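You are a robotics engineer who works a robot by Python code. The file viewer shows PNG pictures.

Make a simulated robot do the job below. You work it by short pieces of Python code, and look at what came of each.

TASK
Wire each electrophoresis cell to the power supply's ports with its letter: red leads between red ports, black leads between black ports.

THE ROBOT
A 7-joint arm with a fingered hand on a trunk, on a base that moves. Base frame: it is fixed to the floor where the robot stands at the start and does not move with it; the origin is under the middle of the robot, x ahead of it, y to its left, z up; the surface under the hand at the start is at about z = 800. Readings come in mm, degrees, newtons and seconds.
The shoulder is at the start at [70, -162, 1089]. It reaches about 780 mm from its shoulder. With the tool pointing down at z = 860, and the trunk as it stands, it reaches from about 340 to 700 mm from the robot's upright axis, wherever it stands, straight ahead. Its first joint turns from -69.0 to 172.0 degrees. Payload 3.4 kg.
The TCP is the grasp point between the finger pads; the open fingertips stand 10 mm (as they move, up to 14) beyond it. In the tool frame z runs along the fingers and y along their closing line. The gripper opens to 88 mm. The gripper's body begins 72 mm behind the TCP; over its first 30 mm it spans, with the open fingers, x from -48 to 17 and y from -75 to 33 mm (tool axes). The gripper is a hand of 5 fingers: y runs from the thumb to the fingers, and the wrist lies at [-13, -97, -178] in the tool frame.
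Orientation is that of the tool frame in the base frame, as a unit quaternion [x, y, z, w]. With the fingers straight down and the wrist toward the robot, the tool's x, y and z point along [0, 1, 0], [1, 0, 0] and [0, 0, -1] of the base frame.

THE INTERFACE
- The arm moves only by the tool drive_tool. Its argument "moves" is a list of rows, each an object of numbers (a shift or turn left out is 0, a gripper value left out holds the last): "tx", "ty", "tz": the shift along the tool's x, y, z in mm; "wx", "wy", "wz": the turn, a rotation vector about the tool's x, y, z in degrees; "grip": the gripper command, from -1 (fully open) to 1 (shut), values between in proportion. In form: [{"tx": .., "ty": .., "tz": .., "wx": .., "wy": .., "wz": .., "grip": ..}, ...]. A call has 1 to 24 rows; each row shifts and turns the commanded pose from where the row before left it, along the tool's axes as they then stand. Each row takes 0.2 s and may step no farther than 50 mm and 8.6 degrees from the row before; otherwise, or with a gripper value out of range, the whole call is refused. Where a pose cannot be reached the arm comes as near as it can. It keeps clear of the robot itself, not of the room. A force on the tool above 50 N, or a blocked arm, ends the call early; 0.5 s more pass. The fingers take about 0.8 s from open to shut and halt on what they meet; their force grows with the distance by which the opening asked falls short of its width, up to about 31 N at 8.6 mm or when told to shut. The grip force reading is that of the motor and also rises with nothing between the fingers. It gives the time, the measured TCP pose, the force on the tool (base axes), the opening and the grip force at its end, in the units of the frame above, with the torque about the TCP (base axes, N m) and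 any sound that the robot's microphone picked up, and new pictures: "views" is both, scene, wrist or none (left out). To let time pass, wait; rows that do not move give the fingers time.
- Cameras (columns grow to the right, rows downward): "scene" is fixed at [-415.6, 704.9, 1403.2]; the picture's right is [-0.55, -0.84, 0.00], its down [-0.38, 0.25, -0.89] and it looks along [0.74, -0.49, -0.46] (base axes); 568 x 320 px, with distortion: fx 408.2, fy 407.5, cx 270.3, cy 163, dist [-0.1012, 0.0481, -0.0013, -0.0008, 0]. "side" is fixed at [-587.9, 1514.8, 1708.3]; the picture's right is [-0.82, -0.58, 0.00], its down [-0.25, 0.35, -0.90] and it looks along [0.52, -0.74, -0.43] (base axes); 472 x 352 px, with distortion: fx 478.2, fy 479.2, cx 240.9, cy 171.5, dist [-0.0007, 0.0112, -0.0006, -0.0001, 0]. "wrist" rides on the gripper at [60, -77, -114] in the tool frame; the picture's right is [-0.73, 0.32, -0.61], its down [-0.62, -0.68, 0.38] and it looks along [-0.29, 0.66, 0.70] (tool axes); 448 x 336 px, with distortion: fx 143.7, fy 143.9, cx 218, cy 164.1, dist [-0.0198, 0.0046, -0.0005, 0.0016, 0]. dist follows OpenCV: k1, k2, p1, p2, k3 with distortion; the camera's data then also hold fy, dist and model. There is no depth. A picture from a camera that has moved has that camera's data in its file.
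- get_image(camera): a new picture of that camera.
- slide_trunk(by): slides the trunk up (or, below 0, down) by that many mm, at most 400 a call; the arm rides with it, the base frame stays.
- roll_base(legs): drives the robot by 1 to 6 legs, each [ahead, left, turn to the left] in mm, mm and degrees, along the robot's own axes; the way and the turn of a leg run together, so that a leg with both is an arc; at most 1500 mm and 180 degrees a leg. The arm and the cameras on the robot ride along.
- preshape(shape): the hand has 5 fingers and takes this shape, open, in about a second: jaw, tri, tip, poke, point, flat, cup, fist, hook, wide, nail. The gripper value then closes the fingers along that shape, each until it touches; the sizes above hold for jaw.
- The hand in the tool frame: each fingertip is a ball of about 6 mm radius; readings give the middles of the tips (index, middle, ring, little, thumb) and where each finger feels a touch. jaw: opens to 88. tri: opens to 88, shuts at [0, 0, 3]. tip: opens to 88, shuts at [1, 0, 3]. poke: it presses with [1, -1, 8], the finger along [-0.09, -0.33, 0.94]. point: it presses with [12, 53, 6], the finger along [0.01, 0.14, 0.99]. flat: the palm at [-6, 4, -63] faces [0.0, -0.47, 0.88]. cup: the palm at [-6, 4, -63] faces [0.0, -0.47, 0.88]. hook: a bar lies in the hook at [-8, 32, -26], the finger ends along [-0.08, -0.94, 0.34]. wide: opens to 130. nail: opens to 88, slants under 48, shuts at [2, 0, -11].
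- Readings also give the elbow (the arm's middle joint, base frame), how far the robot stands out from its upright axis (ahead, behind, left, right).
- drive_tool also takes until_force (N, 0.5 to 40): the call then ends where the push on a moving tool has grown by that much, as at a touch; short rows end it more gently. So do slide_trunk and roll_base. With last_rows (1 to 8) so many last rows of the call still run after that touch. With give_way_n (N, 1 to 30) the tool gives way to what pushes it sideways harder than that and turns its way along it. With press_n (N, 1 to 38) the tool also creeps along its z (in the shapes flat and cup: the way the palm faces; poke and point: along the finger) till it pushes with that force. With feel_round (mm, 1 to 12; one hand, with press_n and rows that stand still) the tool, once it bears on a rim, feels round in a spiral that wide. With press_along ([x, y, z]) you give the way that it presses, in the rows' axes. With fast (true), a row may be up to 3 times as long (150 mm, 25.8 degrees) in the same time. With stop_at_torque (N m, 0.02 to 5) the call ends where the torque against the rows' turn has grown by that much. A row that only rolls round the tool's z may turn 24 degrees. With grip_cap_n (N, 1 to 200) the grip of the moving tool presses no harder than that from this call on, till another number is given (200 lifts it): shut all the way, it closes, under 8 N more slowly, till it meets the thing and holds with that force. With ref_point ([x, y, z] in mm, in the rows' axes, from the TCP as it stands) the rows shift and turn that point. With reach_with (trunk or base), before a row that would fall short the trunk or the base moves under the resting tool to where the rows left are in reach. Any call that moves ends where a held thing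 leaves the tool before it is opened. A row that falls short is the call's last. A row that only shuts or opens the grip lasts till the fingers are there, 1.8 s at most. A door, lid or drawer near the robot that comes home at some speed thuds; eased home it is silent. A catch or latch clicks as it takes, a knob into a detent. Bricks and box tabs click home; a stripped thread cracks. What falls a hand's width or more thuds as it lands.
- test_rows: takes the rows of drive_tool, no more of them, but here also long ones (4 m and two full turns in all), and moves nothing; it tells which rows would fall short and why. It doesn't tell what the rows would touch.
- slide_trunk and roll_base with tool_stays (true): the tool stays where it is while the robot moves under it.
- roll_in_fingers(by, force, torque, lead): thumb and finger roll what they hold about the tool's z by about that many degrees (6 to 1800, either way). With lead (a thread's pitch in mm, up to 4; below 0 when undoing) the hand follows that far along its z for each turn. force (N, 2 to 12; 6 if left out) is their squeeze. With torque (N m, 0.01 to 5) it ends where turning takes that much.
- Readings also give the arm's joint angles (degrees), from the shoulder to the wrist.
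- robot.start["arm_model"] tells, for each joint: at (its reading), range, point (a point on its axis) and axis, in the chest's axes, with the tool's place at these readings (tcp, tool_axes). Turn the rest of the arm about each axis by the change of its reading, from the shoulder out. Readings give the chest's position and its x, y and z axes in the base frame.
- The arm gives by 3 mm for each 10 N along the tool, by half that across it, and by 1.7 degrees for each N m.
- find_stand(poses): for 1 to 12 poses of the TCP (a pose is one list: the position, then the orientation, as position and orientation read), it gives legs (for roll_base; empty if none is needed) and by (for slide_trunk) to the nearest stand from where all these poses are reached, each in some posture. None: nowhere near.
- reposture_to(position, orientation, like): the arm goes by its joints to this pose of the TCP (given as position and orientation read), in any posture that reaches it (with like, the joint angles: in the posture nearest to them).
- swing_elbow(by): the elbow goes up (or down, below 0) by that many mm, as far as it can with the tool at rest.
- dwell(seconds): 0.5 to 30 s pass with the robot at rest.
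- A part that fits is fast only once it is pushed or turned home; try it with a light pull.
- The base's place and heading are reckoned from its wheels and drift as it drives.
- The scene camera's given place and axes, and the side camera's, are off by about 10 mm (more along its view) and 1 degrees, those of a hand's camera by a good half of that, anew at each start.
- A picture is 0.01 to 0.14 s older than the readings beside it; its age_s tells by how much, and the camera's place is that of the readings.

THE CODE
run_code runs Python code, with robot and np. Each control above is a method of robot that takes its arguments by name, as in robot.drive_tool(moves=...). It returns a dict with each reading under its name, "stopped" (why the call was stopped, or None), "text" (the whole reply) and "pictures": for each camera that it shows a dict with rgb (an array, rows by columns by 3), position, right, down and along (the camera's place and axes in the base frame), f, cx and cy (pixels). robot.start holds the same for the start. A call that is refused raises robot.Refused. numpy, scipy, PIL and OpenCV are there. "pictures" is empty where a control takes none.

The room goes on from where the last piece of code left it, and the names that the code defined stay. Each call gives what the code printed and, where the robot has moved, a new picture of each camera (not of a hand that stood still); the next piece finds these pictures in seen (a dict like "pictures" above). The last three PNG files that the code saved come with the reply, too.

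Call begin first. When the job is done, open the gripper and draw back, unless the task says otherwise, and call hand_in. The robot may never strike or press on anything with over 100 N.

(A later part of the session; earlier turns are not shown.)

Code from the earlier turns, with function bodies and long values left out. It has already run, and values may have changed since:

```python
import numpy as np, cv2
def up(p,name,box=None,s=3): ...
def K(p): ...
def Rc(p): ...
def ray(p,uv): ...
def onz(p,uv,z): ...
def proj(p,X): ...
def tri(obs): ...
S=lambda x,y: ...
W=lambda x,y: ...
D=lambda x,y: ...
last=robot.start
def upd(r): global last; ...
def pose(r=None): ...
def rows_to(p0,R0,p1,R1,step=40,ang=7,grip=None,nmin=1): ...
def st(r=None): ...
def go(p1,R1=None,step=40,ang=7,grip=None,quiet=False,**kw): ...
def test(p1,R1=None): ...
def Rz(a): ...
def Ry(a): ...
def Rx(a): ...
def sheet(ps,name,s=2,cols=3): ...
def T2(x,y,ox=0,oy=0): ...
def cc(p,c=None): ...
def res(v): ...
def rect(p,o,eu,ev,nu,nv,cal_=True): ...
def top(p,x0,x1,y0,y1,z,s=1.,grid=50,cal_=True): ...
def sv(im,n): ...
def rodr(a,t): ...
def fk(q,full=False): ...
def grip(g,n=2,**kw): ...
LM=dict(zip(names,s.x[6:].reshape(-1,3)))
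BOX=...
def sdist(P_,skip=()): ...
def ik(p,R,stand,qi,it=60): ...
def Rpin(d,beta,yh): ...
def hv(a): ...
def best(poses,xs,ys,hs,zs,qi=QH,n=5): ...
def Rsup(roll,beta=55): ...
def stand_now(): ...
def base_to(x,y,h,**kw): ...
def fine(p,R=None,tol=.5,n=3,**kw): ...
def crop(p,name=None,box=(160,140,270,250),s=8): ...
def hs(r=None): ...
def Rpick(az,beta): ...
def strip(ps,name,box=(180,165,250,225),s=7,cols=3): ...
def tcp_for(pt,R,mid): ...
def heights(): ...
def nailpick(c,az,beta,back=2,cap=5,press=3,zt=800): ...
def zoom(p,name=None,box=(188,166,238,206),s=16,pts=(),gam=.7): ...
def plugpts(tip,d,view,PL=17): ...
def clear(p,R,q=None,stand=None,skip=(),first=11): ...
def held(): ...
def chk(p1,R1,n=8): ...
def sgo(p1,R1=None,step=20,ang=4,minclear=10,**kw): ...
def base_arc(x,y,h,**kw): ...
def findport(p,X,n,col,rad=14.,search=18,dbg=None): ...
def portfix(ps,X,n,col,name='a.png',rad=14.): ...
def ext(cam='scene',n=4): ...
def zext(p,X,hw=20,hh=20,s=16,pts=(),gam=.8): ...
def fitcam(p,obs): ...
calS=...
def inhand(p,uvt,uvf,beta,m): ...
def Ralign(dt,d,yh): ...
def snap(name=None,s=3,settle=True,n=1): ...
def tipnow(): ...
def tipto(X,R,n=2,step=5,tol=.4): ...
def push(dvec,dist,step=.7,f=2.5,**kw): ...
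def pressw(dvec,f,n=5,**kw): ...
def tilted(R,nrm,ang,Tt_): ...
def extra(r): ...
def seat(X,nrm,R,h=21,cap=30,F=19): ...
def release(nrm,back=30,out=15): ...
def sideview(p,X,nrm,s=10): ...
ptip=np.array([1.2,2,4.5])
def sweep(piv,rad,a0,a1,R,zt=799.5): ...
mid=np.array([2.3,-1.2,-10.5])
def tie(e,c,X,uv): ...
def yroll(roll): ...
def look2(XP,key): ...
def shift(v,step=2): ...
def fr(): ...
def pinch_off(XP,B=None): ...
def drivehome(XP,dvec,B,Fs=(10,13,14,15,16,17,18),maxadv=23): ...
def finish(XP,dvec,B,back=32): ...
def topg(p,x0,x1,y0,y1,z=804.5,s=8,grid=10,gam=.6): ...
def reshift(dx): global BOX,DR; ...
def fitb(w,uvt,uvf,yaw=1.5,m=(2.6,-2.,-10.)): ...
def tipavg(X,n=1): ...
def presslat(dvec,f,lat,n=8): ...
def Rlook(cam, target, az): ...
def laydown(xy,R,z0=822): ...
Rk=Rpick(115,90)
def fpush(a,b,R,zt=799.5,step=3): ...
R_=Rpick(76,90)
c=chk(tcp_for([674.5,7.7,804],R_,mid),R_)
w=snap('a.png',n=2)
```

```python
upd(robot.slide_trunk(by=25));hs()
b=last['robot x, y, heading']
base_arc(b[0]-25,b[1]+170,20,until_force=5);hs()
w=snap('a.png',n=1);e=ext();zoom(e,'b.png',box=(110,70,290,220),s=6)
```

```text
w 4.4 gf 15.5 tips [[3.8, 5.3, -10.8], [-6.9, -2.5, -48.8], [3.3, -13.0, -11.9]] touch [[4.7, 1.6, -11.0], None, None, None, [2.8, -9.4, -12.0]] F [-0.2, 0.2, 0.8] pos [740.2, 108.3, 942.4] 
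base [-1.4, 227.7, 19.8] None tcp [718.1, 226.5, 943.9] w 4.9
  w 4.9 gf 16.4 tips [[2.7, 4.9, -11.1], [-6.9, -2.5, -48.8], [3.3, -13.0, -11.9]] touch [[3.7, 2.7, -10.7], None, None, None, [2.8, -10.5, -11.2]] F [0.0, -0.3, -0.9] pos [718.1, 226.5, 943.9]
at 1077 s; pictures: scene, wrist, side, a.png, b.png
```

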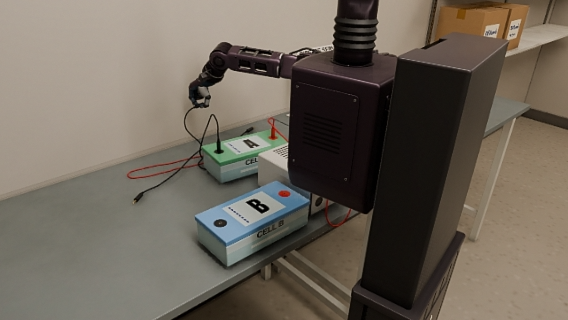

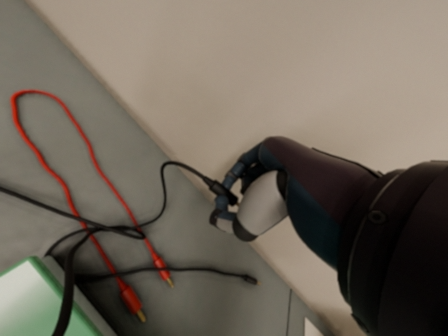

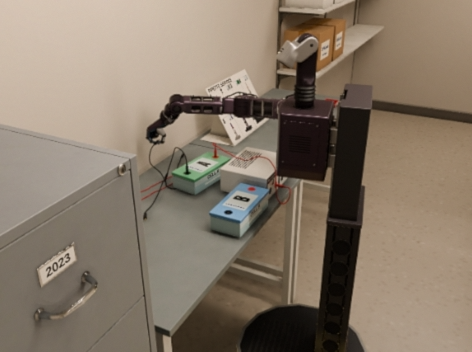

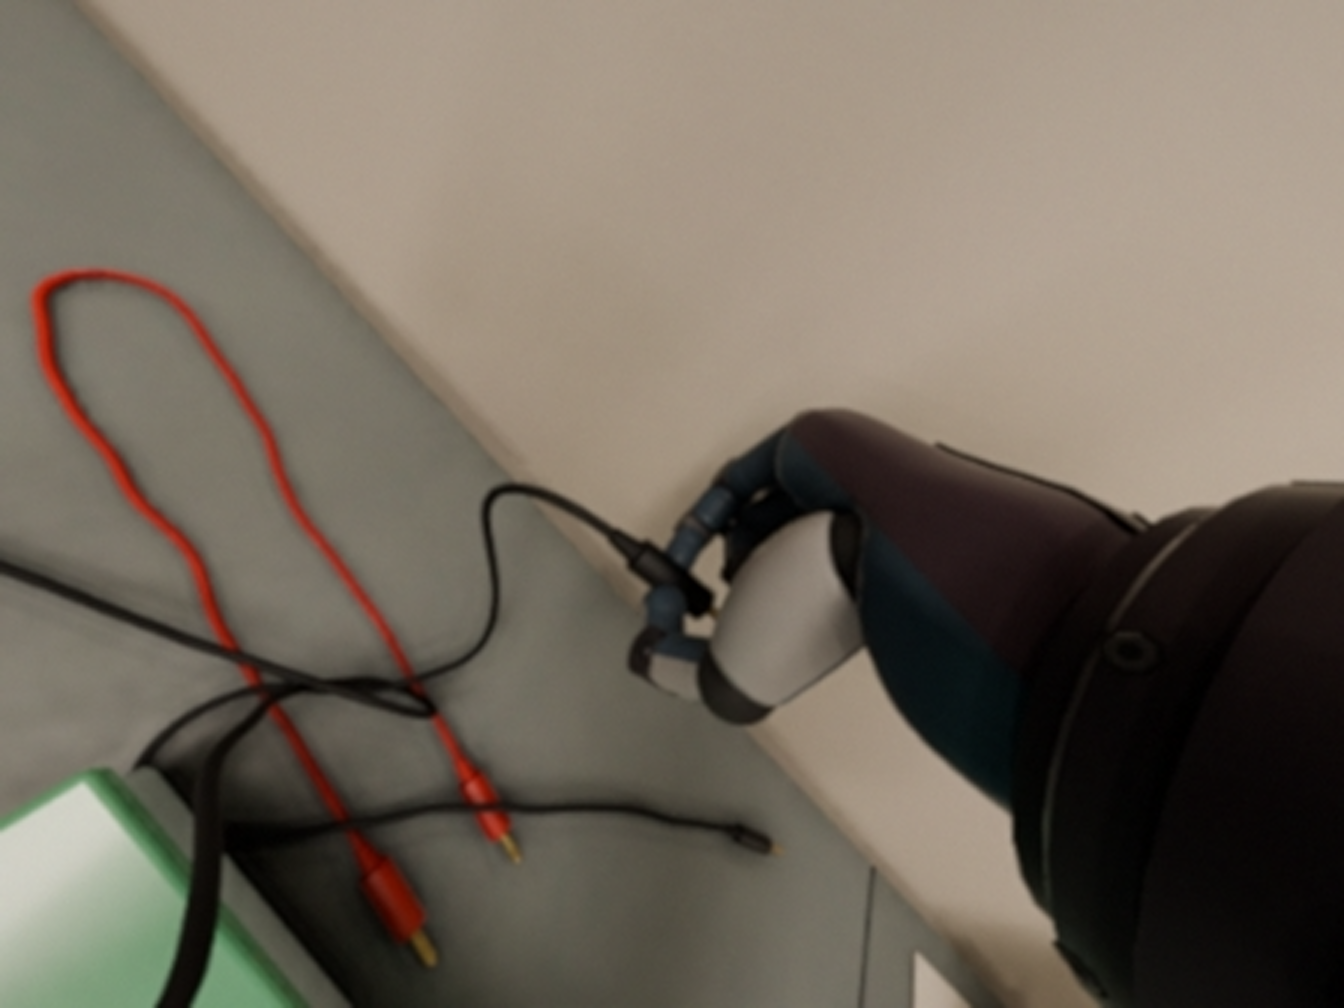

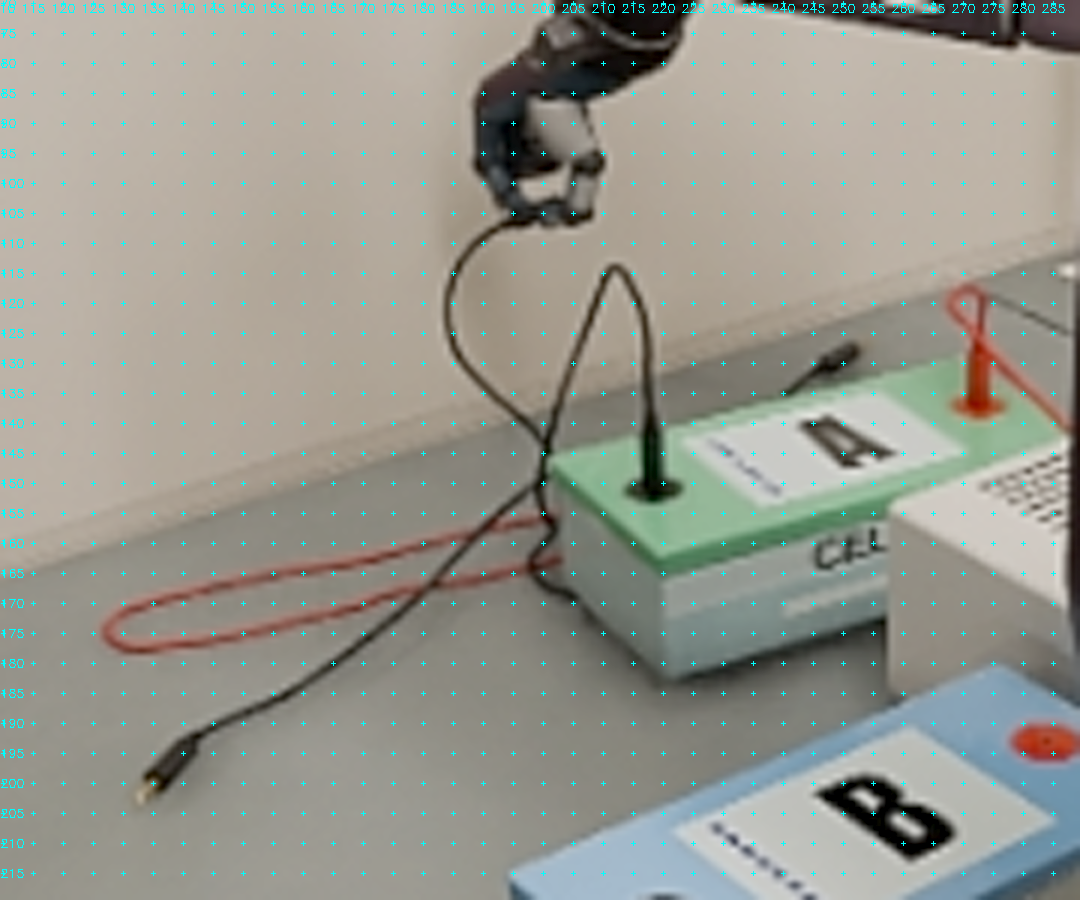

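```python
Rl=Rpick(115,90)
sgo(tcp_for([748,130,900],Rl,mid),Rl,step=10)
sgo(tcp_for([752,95,850],Rl,mid),Rl,step=10)
w=snap('b.png',n=1)
laydown((752,88),Rl)
sgo([720,100,950],Rpick(120,90),step=15)
w=snap('a.png',n=2);sv(topg(w,580,800,-40,330,s=3.5,grid=20),'c.png')
```

```text
at [749.  127.6 889.6] J [ 70.  38. -62.  38.  74. -50. -10.] clear ((52.6, 'wall', 14), 24, np.float64(0.0)) w 4.9 gf 15.4
NOT MOVED would fall short: row 1 (row 1: the arm is stretched; short by 9.0 mm and 0.0 degrees; the last pose is in reach with the trunk moved by -50.0 mm; with reach_with the robot looks for a place from which the rows are in reach)
fingertips at the last pose, as now bent (base frame): [[759.0, 98.0, 850.0 ((53.4, 'wall', 14), 11, np.float64(7.8))
Traceback (most recent call last):
  File "code130", line 4, in <module>
    sgo(tcp_for([752,95,850],Rl,mid),Rl,step=10)
    ~~~^^^^^^^^^^^^^^^^^^^^^^^^^^^^^^^^^^^^^^^^^
  File "code37", line 13, in sgo
    print('NOT MOVED',t[:300],c);raise RuntimeError('check')
                                 ^^^^^^^^^^^^^^^^^^^^^^^^^^^
RuntimeError: check
at 1080 s; pictures: scene, wrist, side
```

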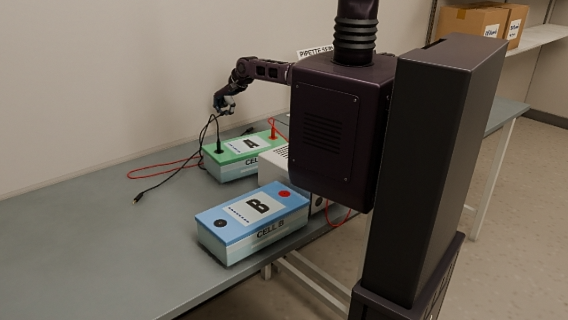

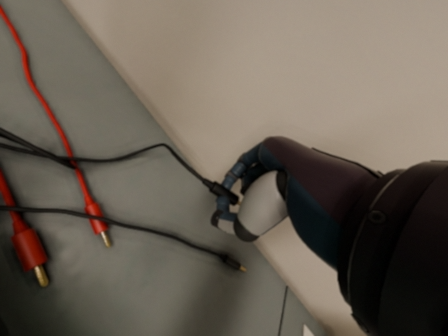

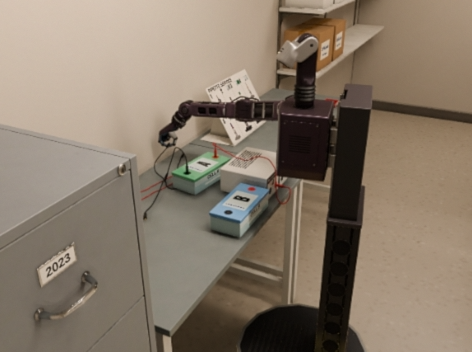

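```python
base_arc(25,90,22,tool_stays=True);hs()
sgo(tcp_for([752,95,850],Rl,mid),Rl,step=10)
w=snap('b.png',n=1)
laydown((752,88),Rl)
sgo([720,100,950],Rpick(120,90),step=15)
w=snap('a.png',n=2);sv(topg(w,580,800,-40,330,s=3.5,grid=20),'c.png')
```

```text
base [25.8, 86.5, 22.0] None tcp [751.3, 125.6, 889.2] w 4.3
  w 4.3 gf 16.4 tips [[2.7, 4.9, -11.1], [-6.9, -2.5, -48.8], [2.5, -13.2, -11.4]] touch [[3.3, 1.7, -10.7], None, None, None, [2.1, -10.5, -10.8]] F [-0.7, 0.2, 0.2] pos [751.3, 125.6, 889.2] 
at [752.7  92.4 840.5] J [ 65.  33. -67.  46.  62. -45.  11.] clear ((51.8, 'wall', 14), 31, np.float64(0.0)) w 4.2 gf 16.3
at [754.7  87.5 810.6] J [ 63.  30. -66.  40.  63. -41.   6.] clear ((54.4, 'wall', 14), 36, np.float64(0.0)) w 4.2 gf 15.9
  w 3.6 gf 16.1 tips [[2.4, 5.3, -10.5], [-6.9, -2.5, -48.8], [2.5, -13.2, -11.4]] touch [[2.8, 2.6, -10.0], None, None, None, [2.4, -9.8, -11.4]] F [0.0, -0.5, 1.2] pos [755.6, 86.9, 795.5] 
[806.0, 844.3, 850.0, 854.4, 806.8]
at [720.6  98.7 949. ] J [ 71.  43. -65.  70.  62. -61.  18.] clear ((58.2, 'wall', 14), 23, np.float64(0.0)) w 22.1 gf 0.1
at 1098 s; pictures: scene, wrist, side, b.png, a.png, c.png
```

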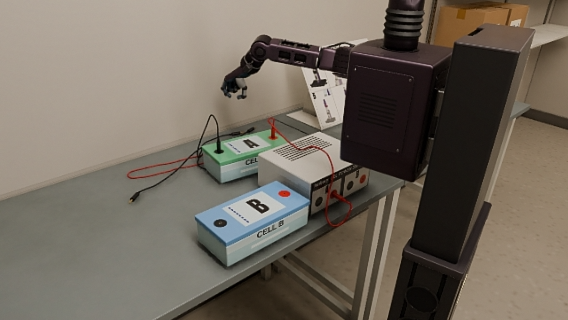

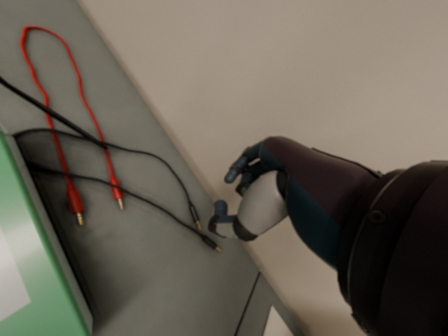

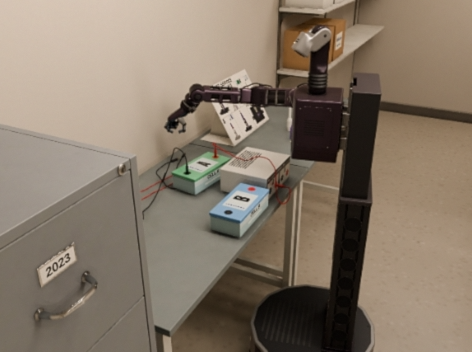

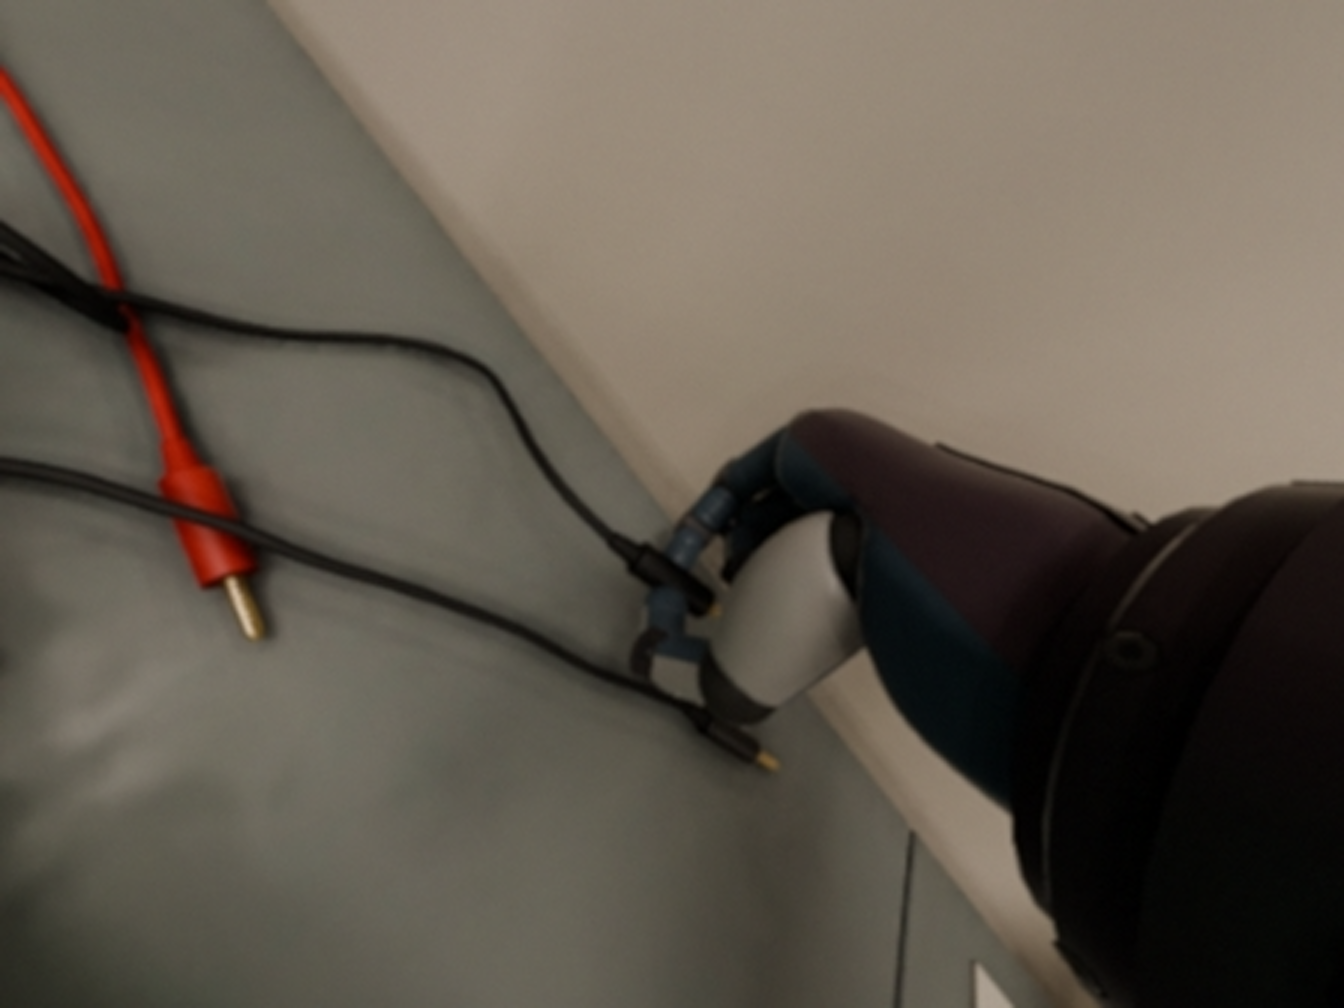

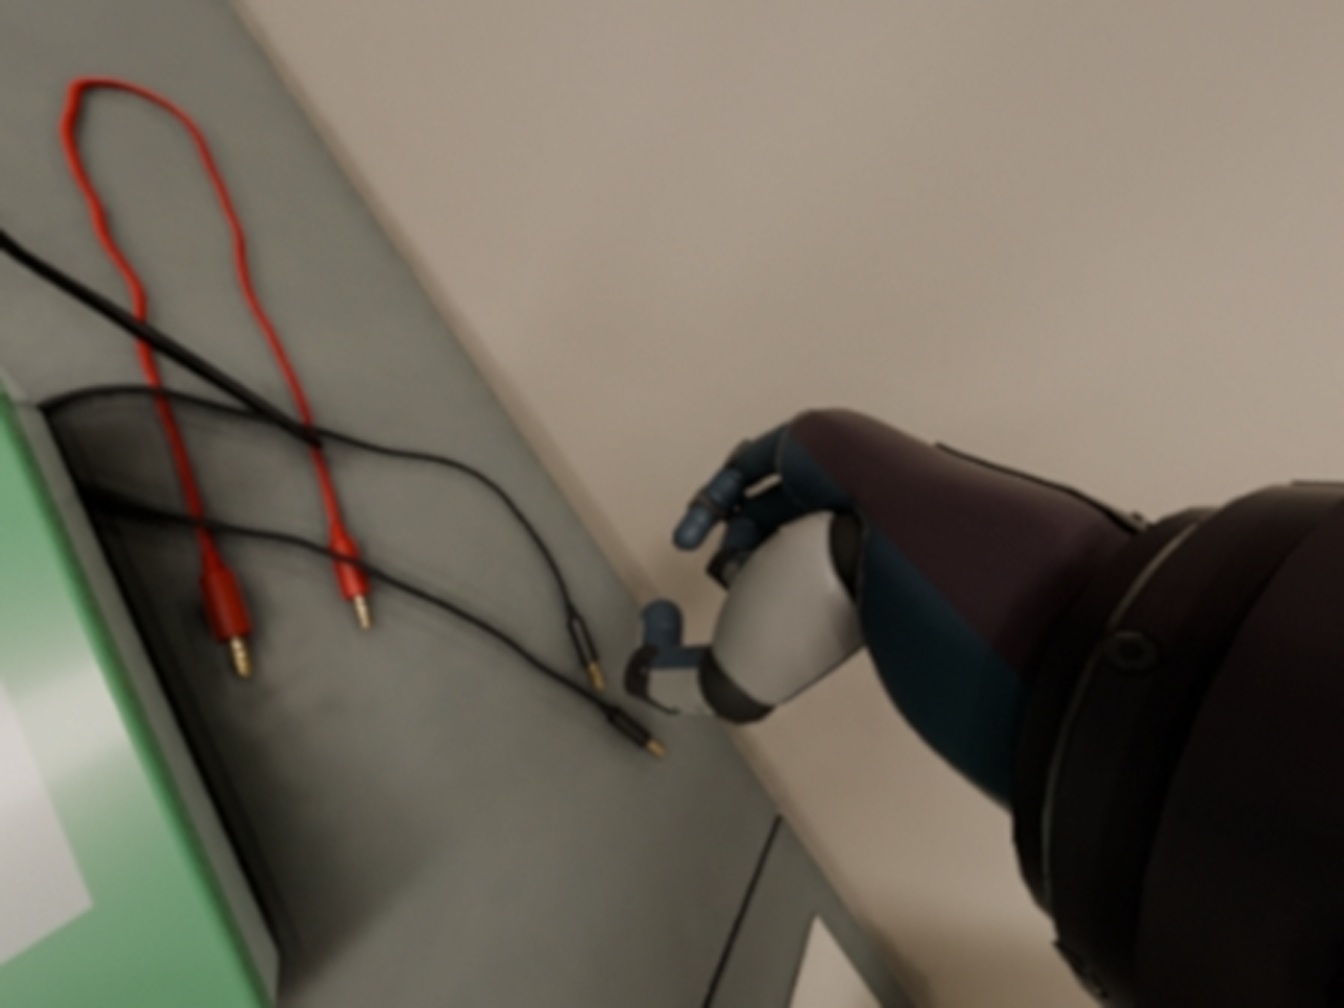

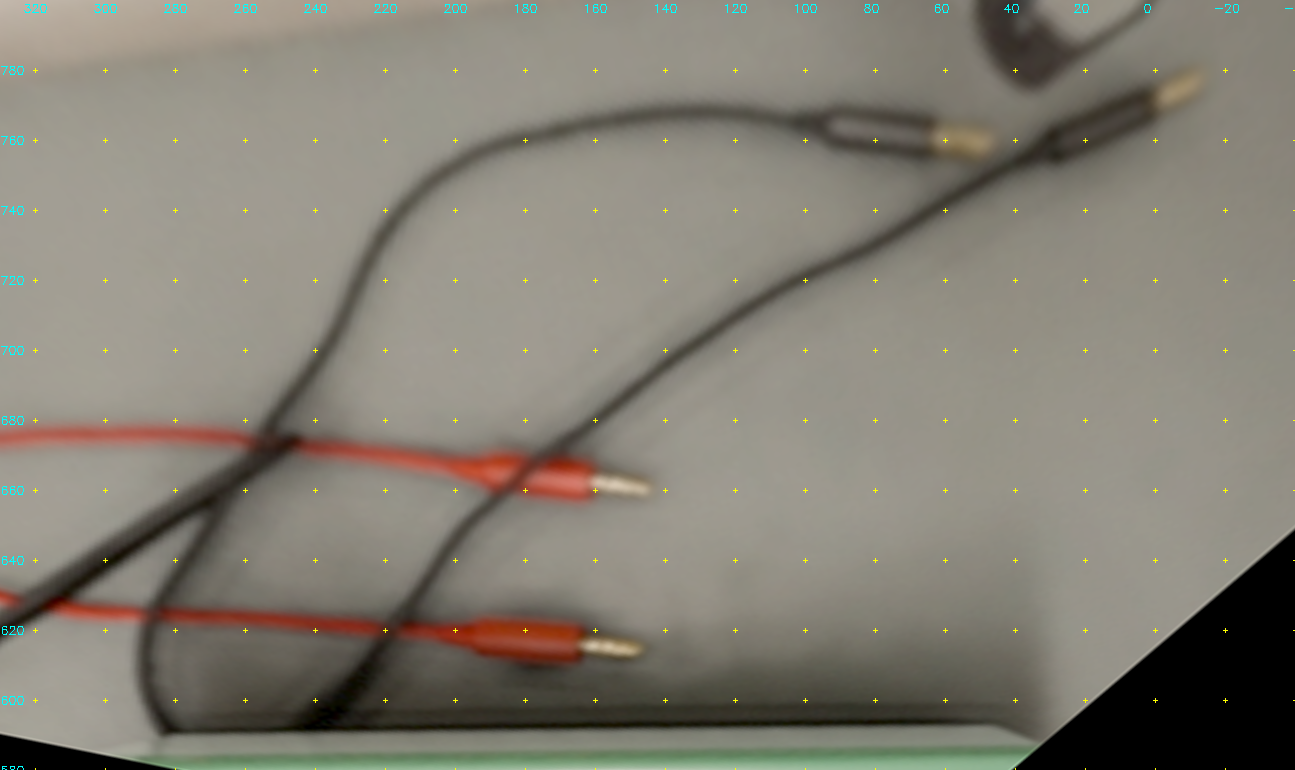

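```python
e=ext();zoom(e,'a.png',box=(120,100,250,215),s=8)
upd(robot.slide_trunk(by=80))
sgo([660,150,1060],Rpick(140,85),step=20)
base_arc(-30,330,15);st()
p,R=pose();print(p)
sgo([690,400,980],Rpick(110,85),step=20)
sgo([700,380,900],Rpick(95,90),step=15)
w5=snap('b.png',n=3)
```

```text
at [ 659.3  150.7 1061.3] J [ 72.  43. -62.  80.  76. -66.   5.] clear ((88.2, 'wall', 14), 21, np.float64(0.0)) w 22.1 gf 0.0
base [-32.8, 327.6, 15.1] None tcp [605.2, 317.9, 1061.4] w 22.1
pos [ 605.2  317.9 1061.4] F [ 0.7  0.2 -0.9] w 22.1 gf 0.0 J [ 72.  43. -62.  80.  76. -65.   4.] stop None
[ 605.2  317.9 1061.4]
at [691.1 399.5 979.3] J [ 73.  15. -65.  36.  59. -52.  17.] clear ((73.9, 'wall', 14), 18, np.float64(0.0)) w 22.1 gf 0.0
NOT MOVED would fall short: row 1 (row 1: the arm is stretched; short by 8.0 mm and 1.0 degrees; the last pose is in reach with the trunk moved by -50.0 mm; with reach_with the robot looks for a place from which the rows are in reach)
fingertips at the last pose, as now bent (base frame): [[717.0, 383.0, 911. ((72.1, 'wall', 14), 12, np.float64(21.7))
Traceback (most recent call last):
  File "code132", line 8, in <module>
    sgo([700,380,900],Rpick(95,90),step=15)
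    ~~~^^^^^^^^^^^^^^^^^^^^^^^^^^^^^^^^^^^^
  File "code37", line 13, in sgo
    print('NOT MOVED',t[:300],c);raise RuntimeError('check')
                                 ^^^^^^^^^^^^^^^^^^^^^^^^^^^
RuntimeError: check
at 1105 s; pictures: scene, wrist, side, a.png
```

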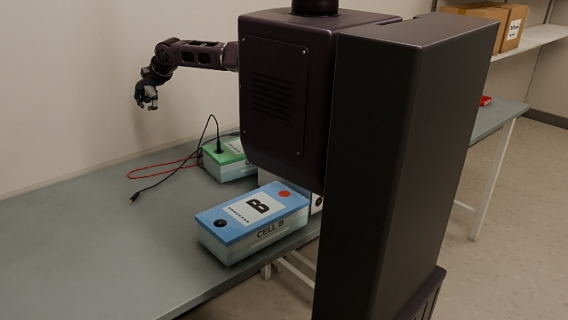

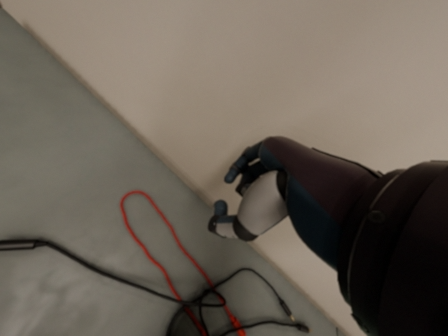

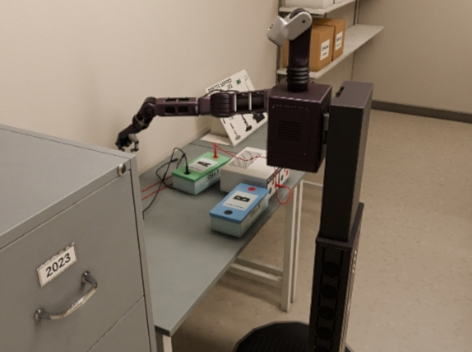

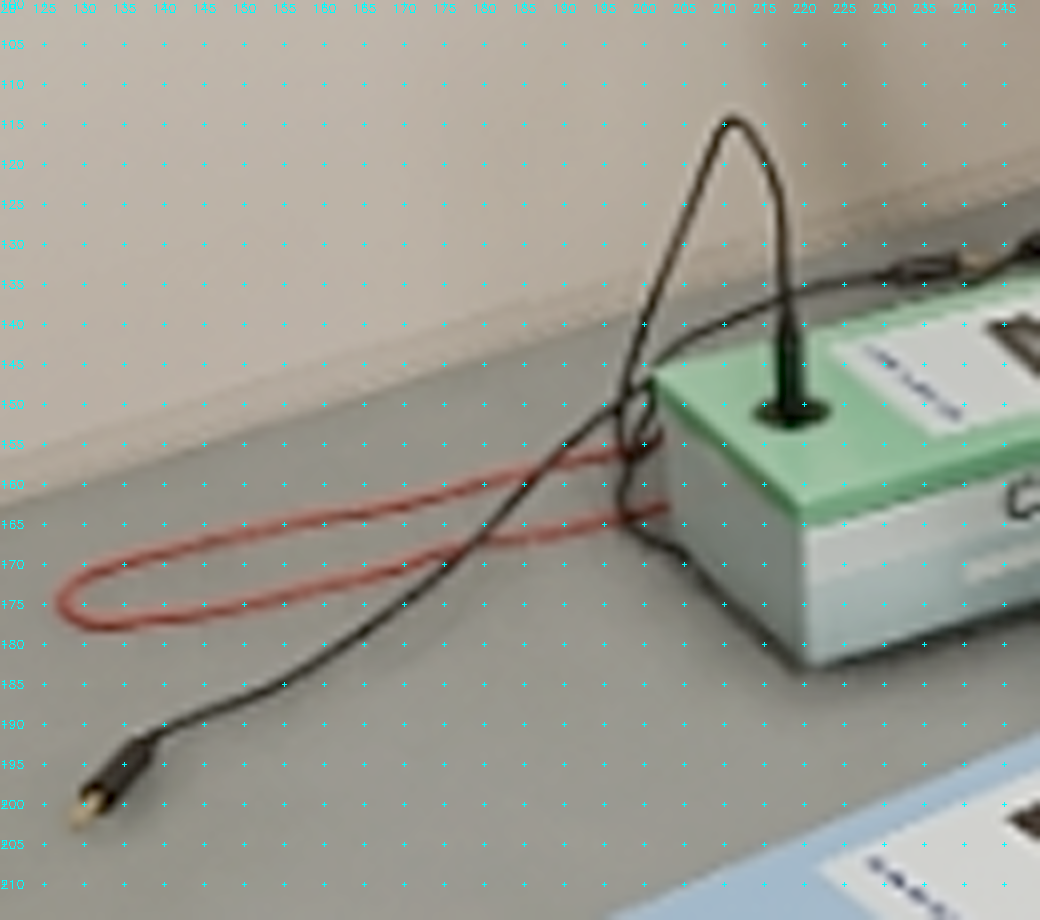

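```python
qs=tie(e,calS,LM['Bb'],(221,223)) 
print(onz(qs,(129.5,202.3),804.5),onz(qs,(138.5,192),804.5))
w=snap(n=2);print(onz(cc(w),(38,243),804.5))
sgo([560,480,980],Rpick(130,80),step=20)
upd(robot.slide_trunk(by=-80,tool_stays=True));print(stand_now())
sgo([535,500,860],Rpick(135,77),step=15)
w=snap('a.png',n=2);sv(topg(w,470,590,450,590,s=7),'b.png')
```

```text
[516.3 534.  804.5] [554.2 498.3 804.5]
[549.3 492.5 804.5]
at [559.5 478.  981. ] J [ 65.  24. -68.  77.  59. -58.  28.] clear ((86.3, 'wall', 14), 26, np.float64(0.0)) w 22.1 gf 0.2
(-32.8, 327.7, 15.1, 1173.5)
at [534.3 501.7 858.6] J [ 61.  21. -68.  74.  61. -53.  21.] clear ((102.5, 'ps', 19), 18, np.float64(0.0)) w 22.1 gf 0.0
at 1112 s; pictures: scene, wrist, side, a.png, b.png
```

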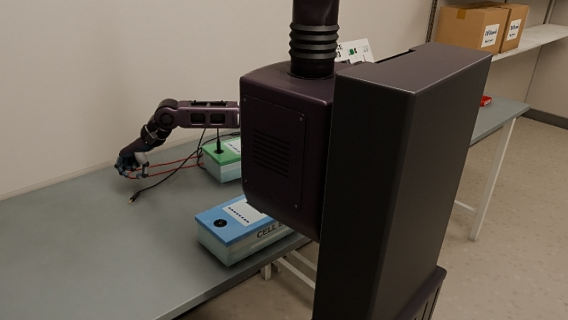

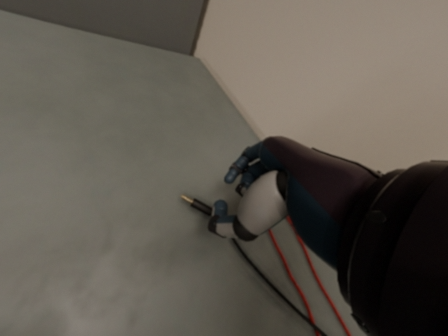

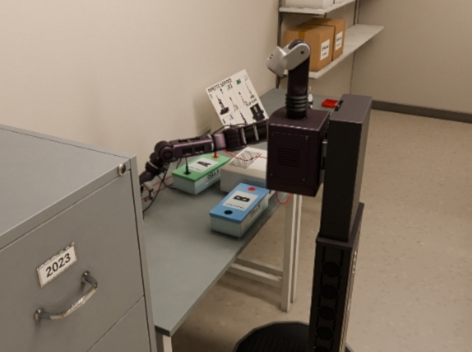

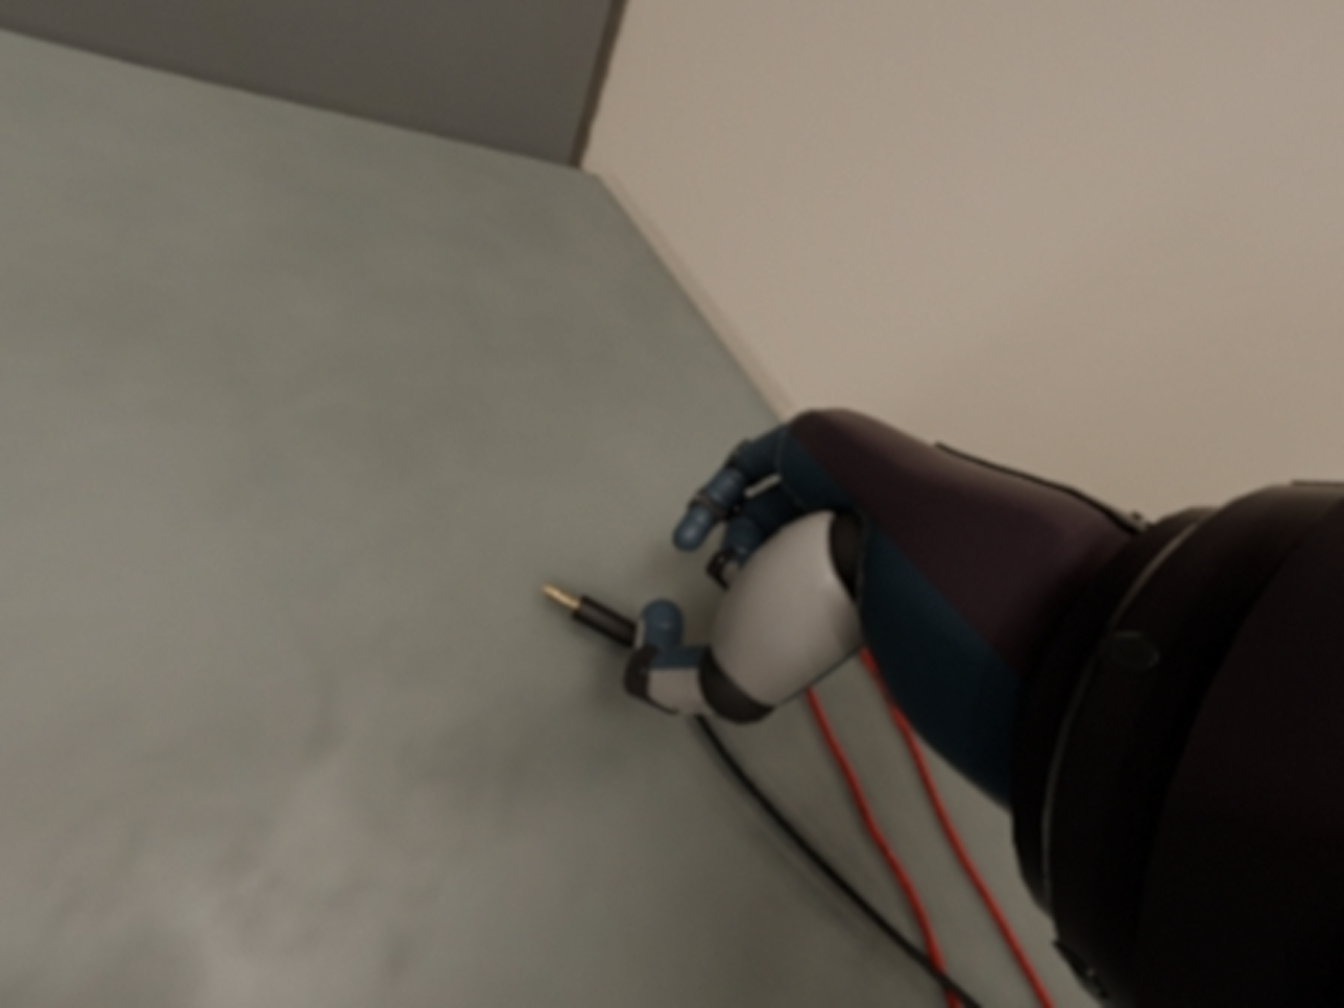

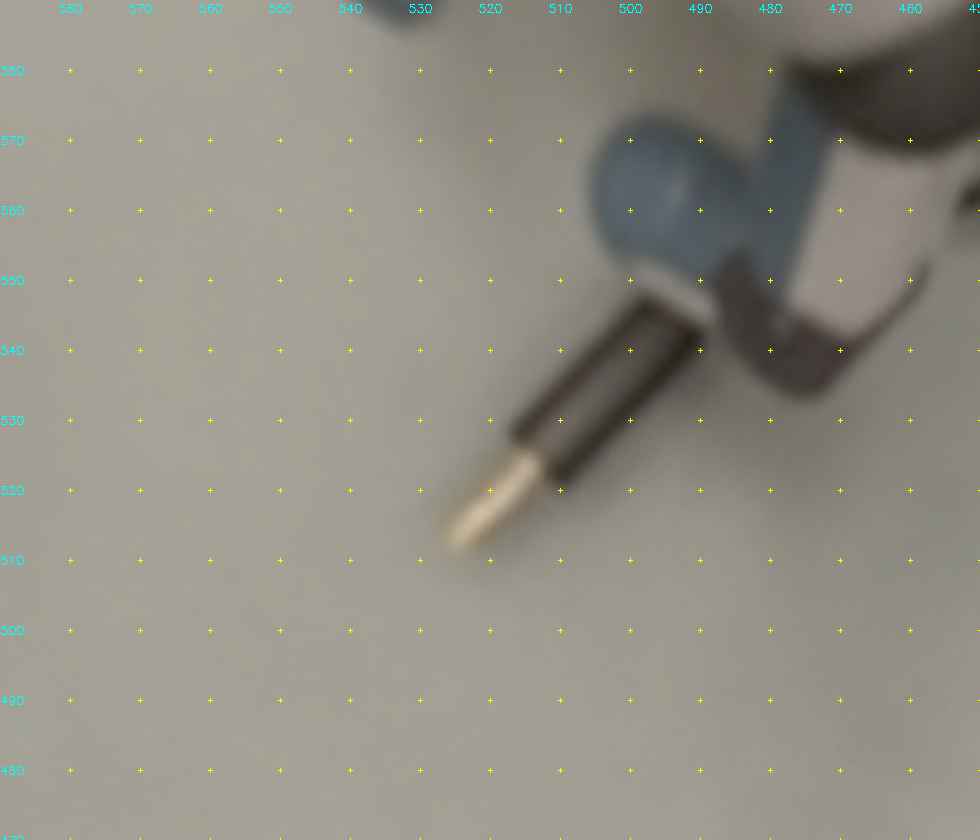

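```python
nailpick((534.6,502.5),135,77,back=2,zt=799)
assert held()
grip(1,3,grip_cap_n=16);hs()
shift([0,0,20],4)
R_=Rpick(135,77)
sgo([600,460,920],R_,step=12)
upd(robot.slide_trunk(by=70));hs()
sgo([680,380,1030],R_,step=12)
e=ext(n=2);zoom(e,'a.png',box=(110,50,250,200),s=6)
```

```text
approach err [ 0.3  0.3 -0.1]
pos [537.9 503.  796.8] F [0.1 0.6 0.3] w 23.1 gf 0.0 J [ 57.  17. -70.  63.  62. -44.  15.] stop stopped in row 15: the force on the tool changed by as much as was asked; the commanded pose now lies on the row's line, as far along as the tool got
   err 10.7 mm 0.2 deg
  w 21.9 gf 0.1 tips [[1.4, 17.1, -9.8], [-6.4, -2.8, -40.1], [1.5, -17.7, -11.8]] touch [[-2.5, 13.3, -4.7], None, None, None, [-0.6, -13.2, -5.2]] F [0.21, -0.57, 3.08] pos [537.6, 503.1, 796.9] 
[806.8, 834.6, 837.2, 840.9, 808.7]
  w 7.7 gf 5.1 tips [[2.9, 7.2, -10.4], [-6.5, -1.5, -47.9], [1.7, -12.9, -12.6]] touch [[2.1, 5.0, -9.1], None, None, None, [1.5, -7.7, -9.8]] F [-0.25, -0.03, 2.91] pos [537.8, 503.7, 794.2] 
[805.0, 839.4, 841.2, 843.6, 806.9]
  w 7.6 gf 5.3 tips [[2.9, 7.2, -10.4], [-6.5, -1.5, -47.9], [1.7, -12.9, -12.6]] touch [[1.8, 5.0, -8.9], None, None, None, [1.0, -7.9, -10.3]] F [-0.6, -0.17, 3.57] pos [537.8, 503.7, 794.2] 
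  w 6.1 gf 15.7 tips [[2.9, 7.2, -10.4], [-6.6, -1.5, -49.1], [2.5, -11.1, -11.8]] touch [[2.3, 5.2, -10.1], None, None, None, [2.1, -7.9, -11.7]] F [-0.22, -0.16, 3.43] pos [537.9, 503.9, 794.2] 
at [598.6 459.3 919.2] J [ 68.  22. -63.  61.  74. -58.   5.] clear ((73.8, 'ps', 18), 27, np.float64(0.0)) w 5.1 gf 7.2
  w 5.1 gf 7.1 tips [[2.7, 7.3, -9.5], [-7.1, -1.2, -50.0], [2.5, -11.1, -11.8]] touch [[3.6, 4.3, -10.2], None, None, None, [1.9, -8.2, -11.8]] F [-0.1, 0.8, 0.4] pos [599.7, 460.9, 988.7] 
pos [ 676.8  379.5 1031.7] F [-0.3  0.2  0.2] w 5.8 gf 7.1 J [ 81.  15. -57.  21.  86. -65. -29.] stop None
   err 3.7 mm 0.5 deg
at [ 676.8  379.5 1031.7] J [ 81.  15. -57.  21.  86. -65. -29.] clear ((66.7, 'wall', 14), 16, np.float64(10.4)) w 5.8 gf 7.1
at 1130 s; pictures: scene, wrist, side, a.png
```

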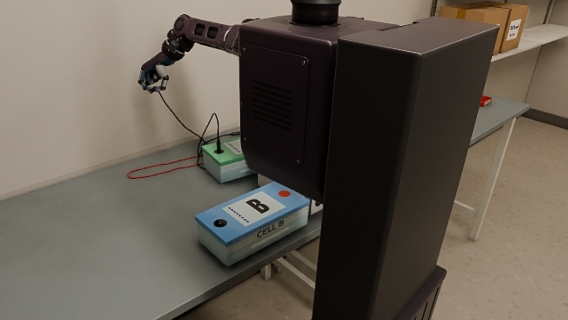

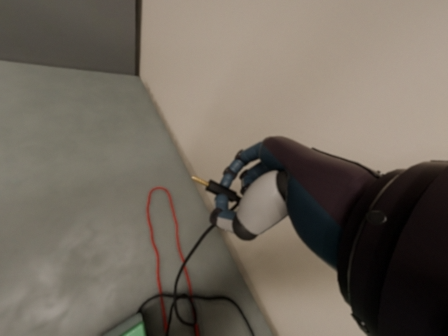

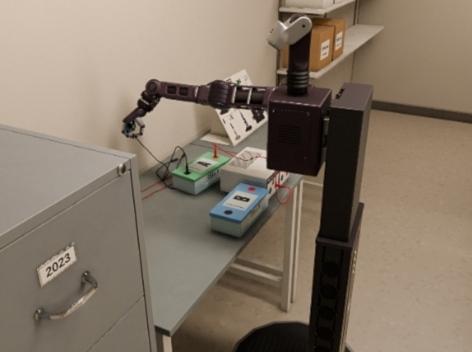

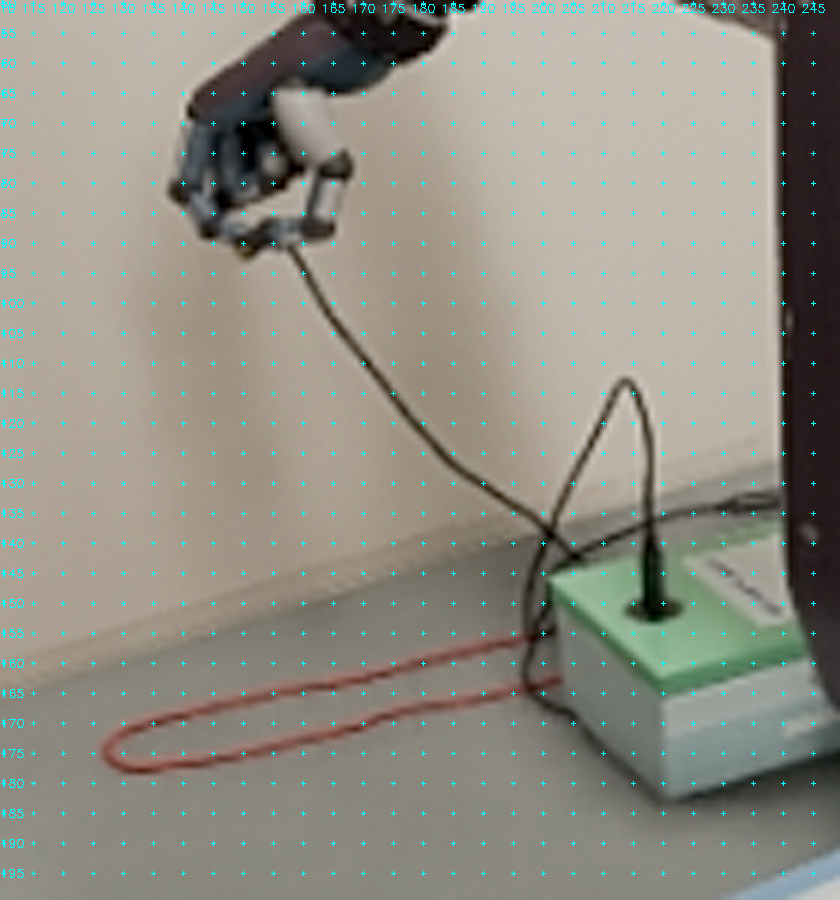

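```python
sgo([665,310,1055],R_,step=12)
base_arc(10,100,17,until_force=5);hs()
e=ext(n=2);zoom(e,'a.png',box=(160,50,300,200),s=6)
w=snap('b.png',n=2)
```

```text
at [ 665.4  308.7 1054.2] J [ 77.  29. -55.  41.  86. -70. -22.] clear ((73.0, 'wall', 14), 10, np.float64(0.2)) w 5.3 gf 7.1
base [15.3, 101.3, 17.1] None tcp [711.9, 101.1, 1054.3] w 5.4
  w 5.4 gf 7.1 tips [[2.8, 7.0, -9.3], [-7.1, -1.2, -50.0], [3.5, -12.1, -11.9]] touch [[2.9, 4.1, -9.8], None, None, None, [3.5, -8.2, -10.4]] F [0.2, -0.3, 0.5] pos [711.9, 101.1, 1054.3]
at 1138 s; pictures: scene, wrist, side, a.png, b.png
```

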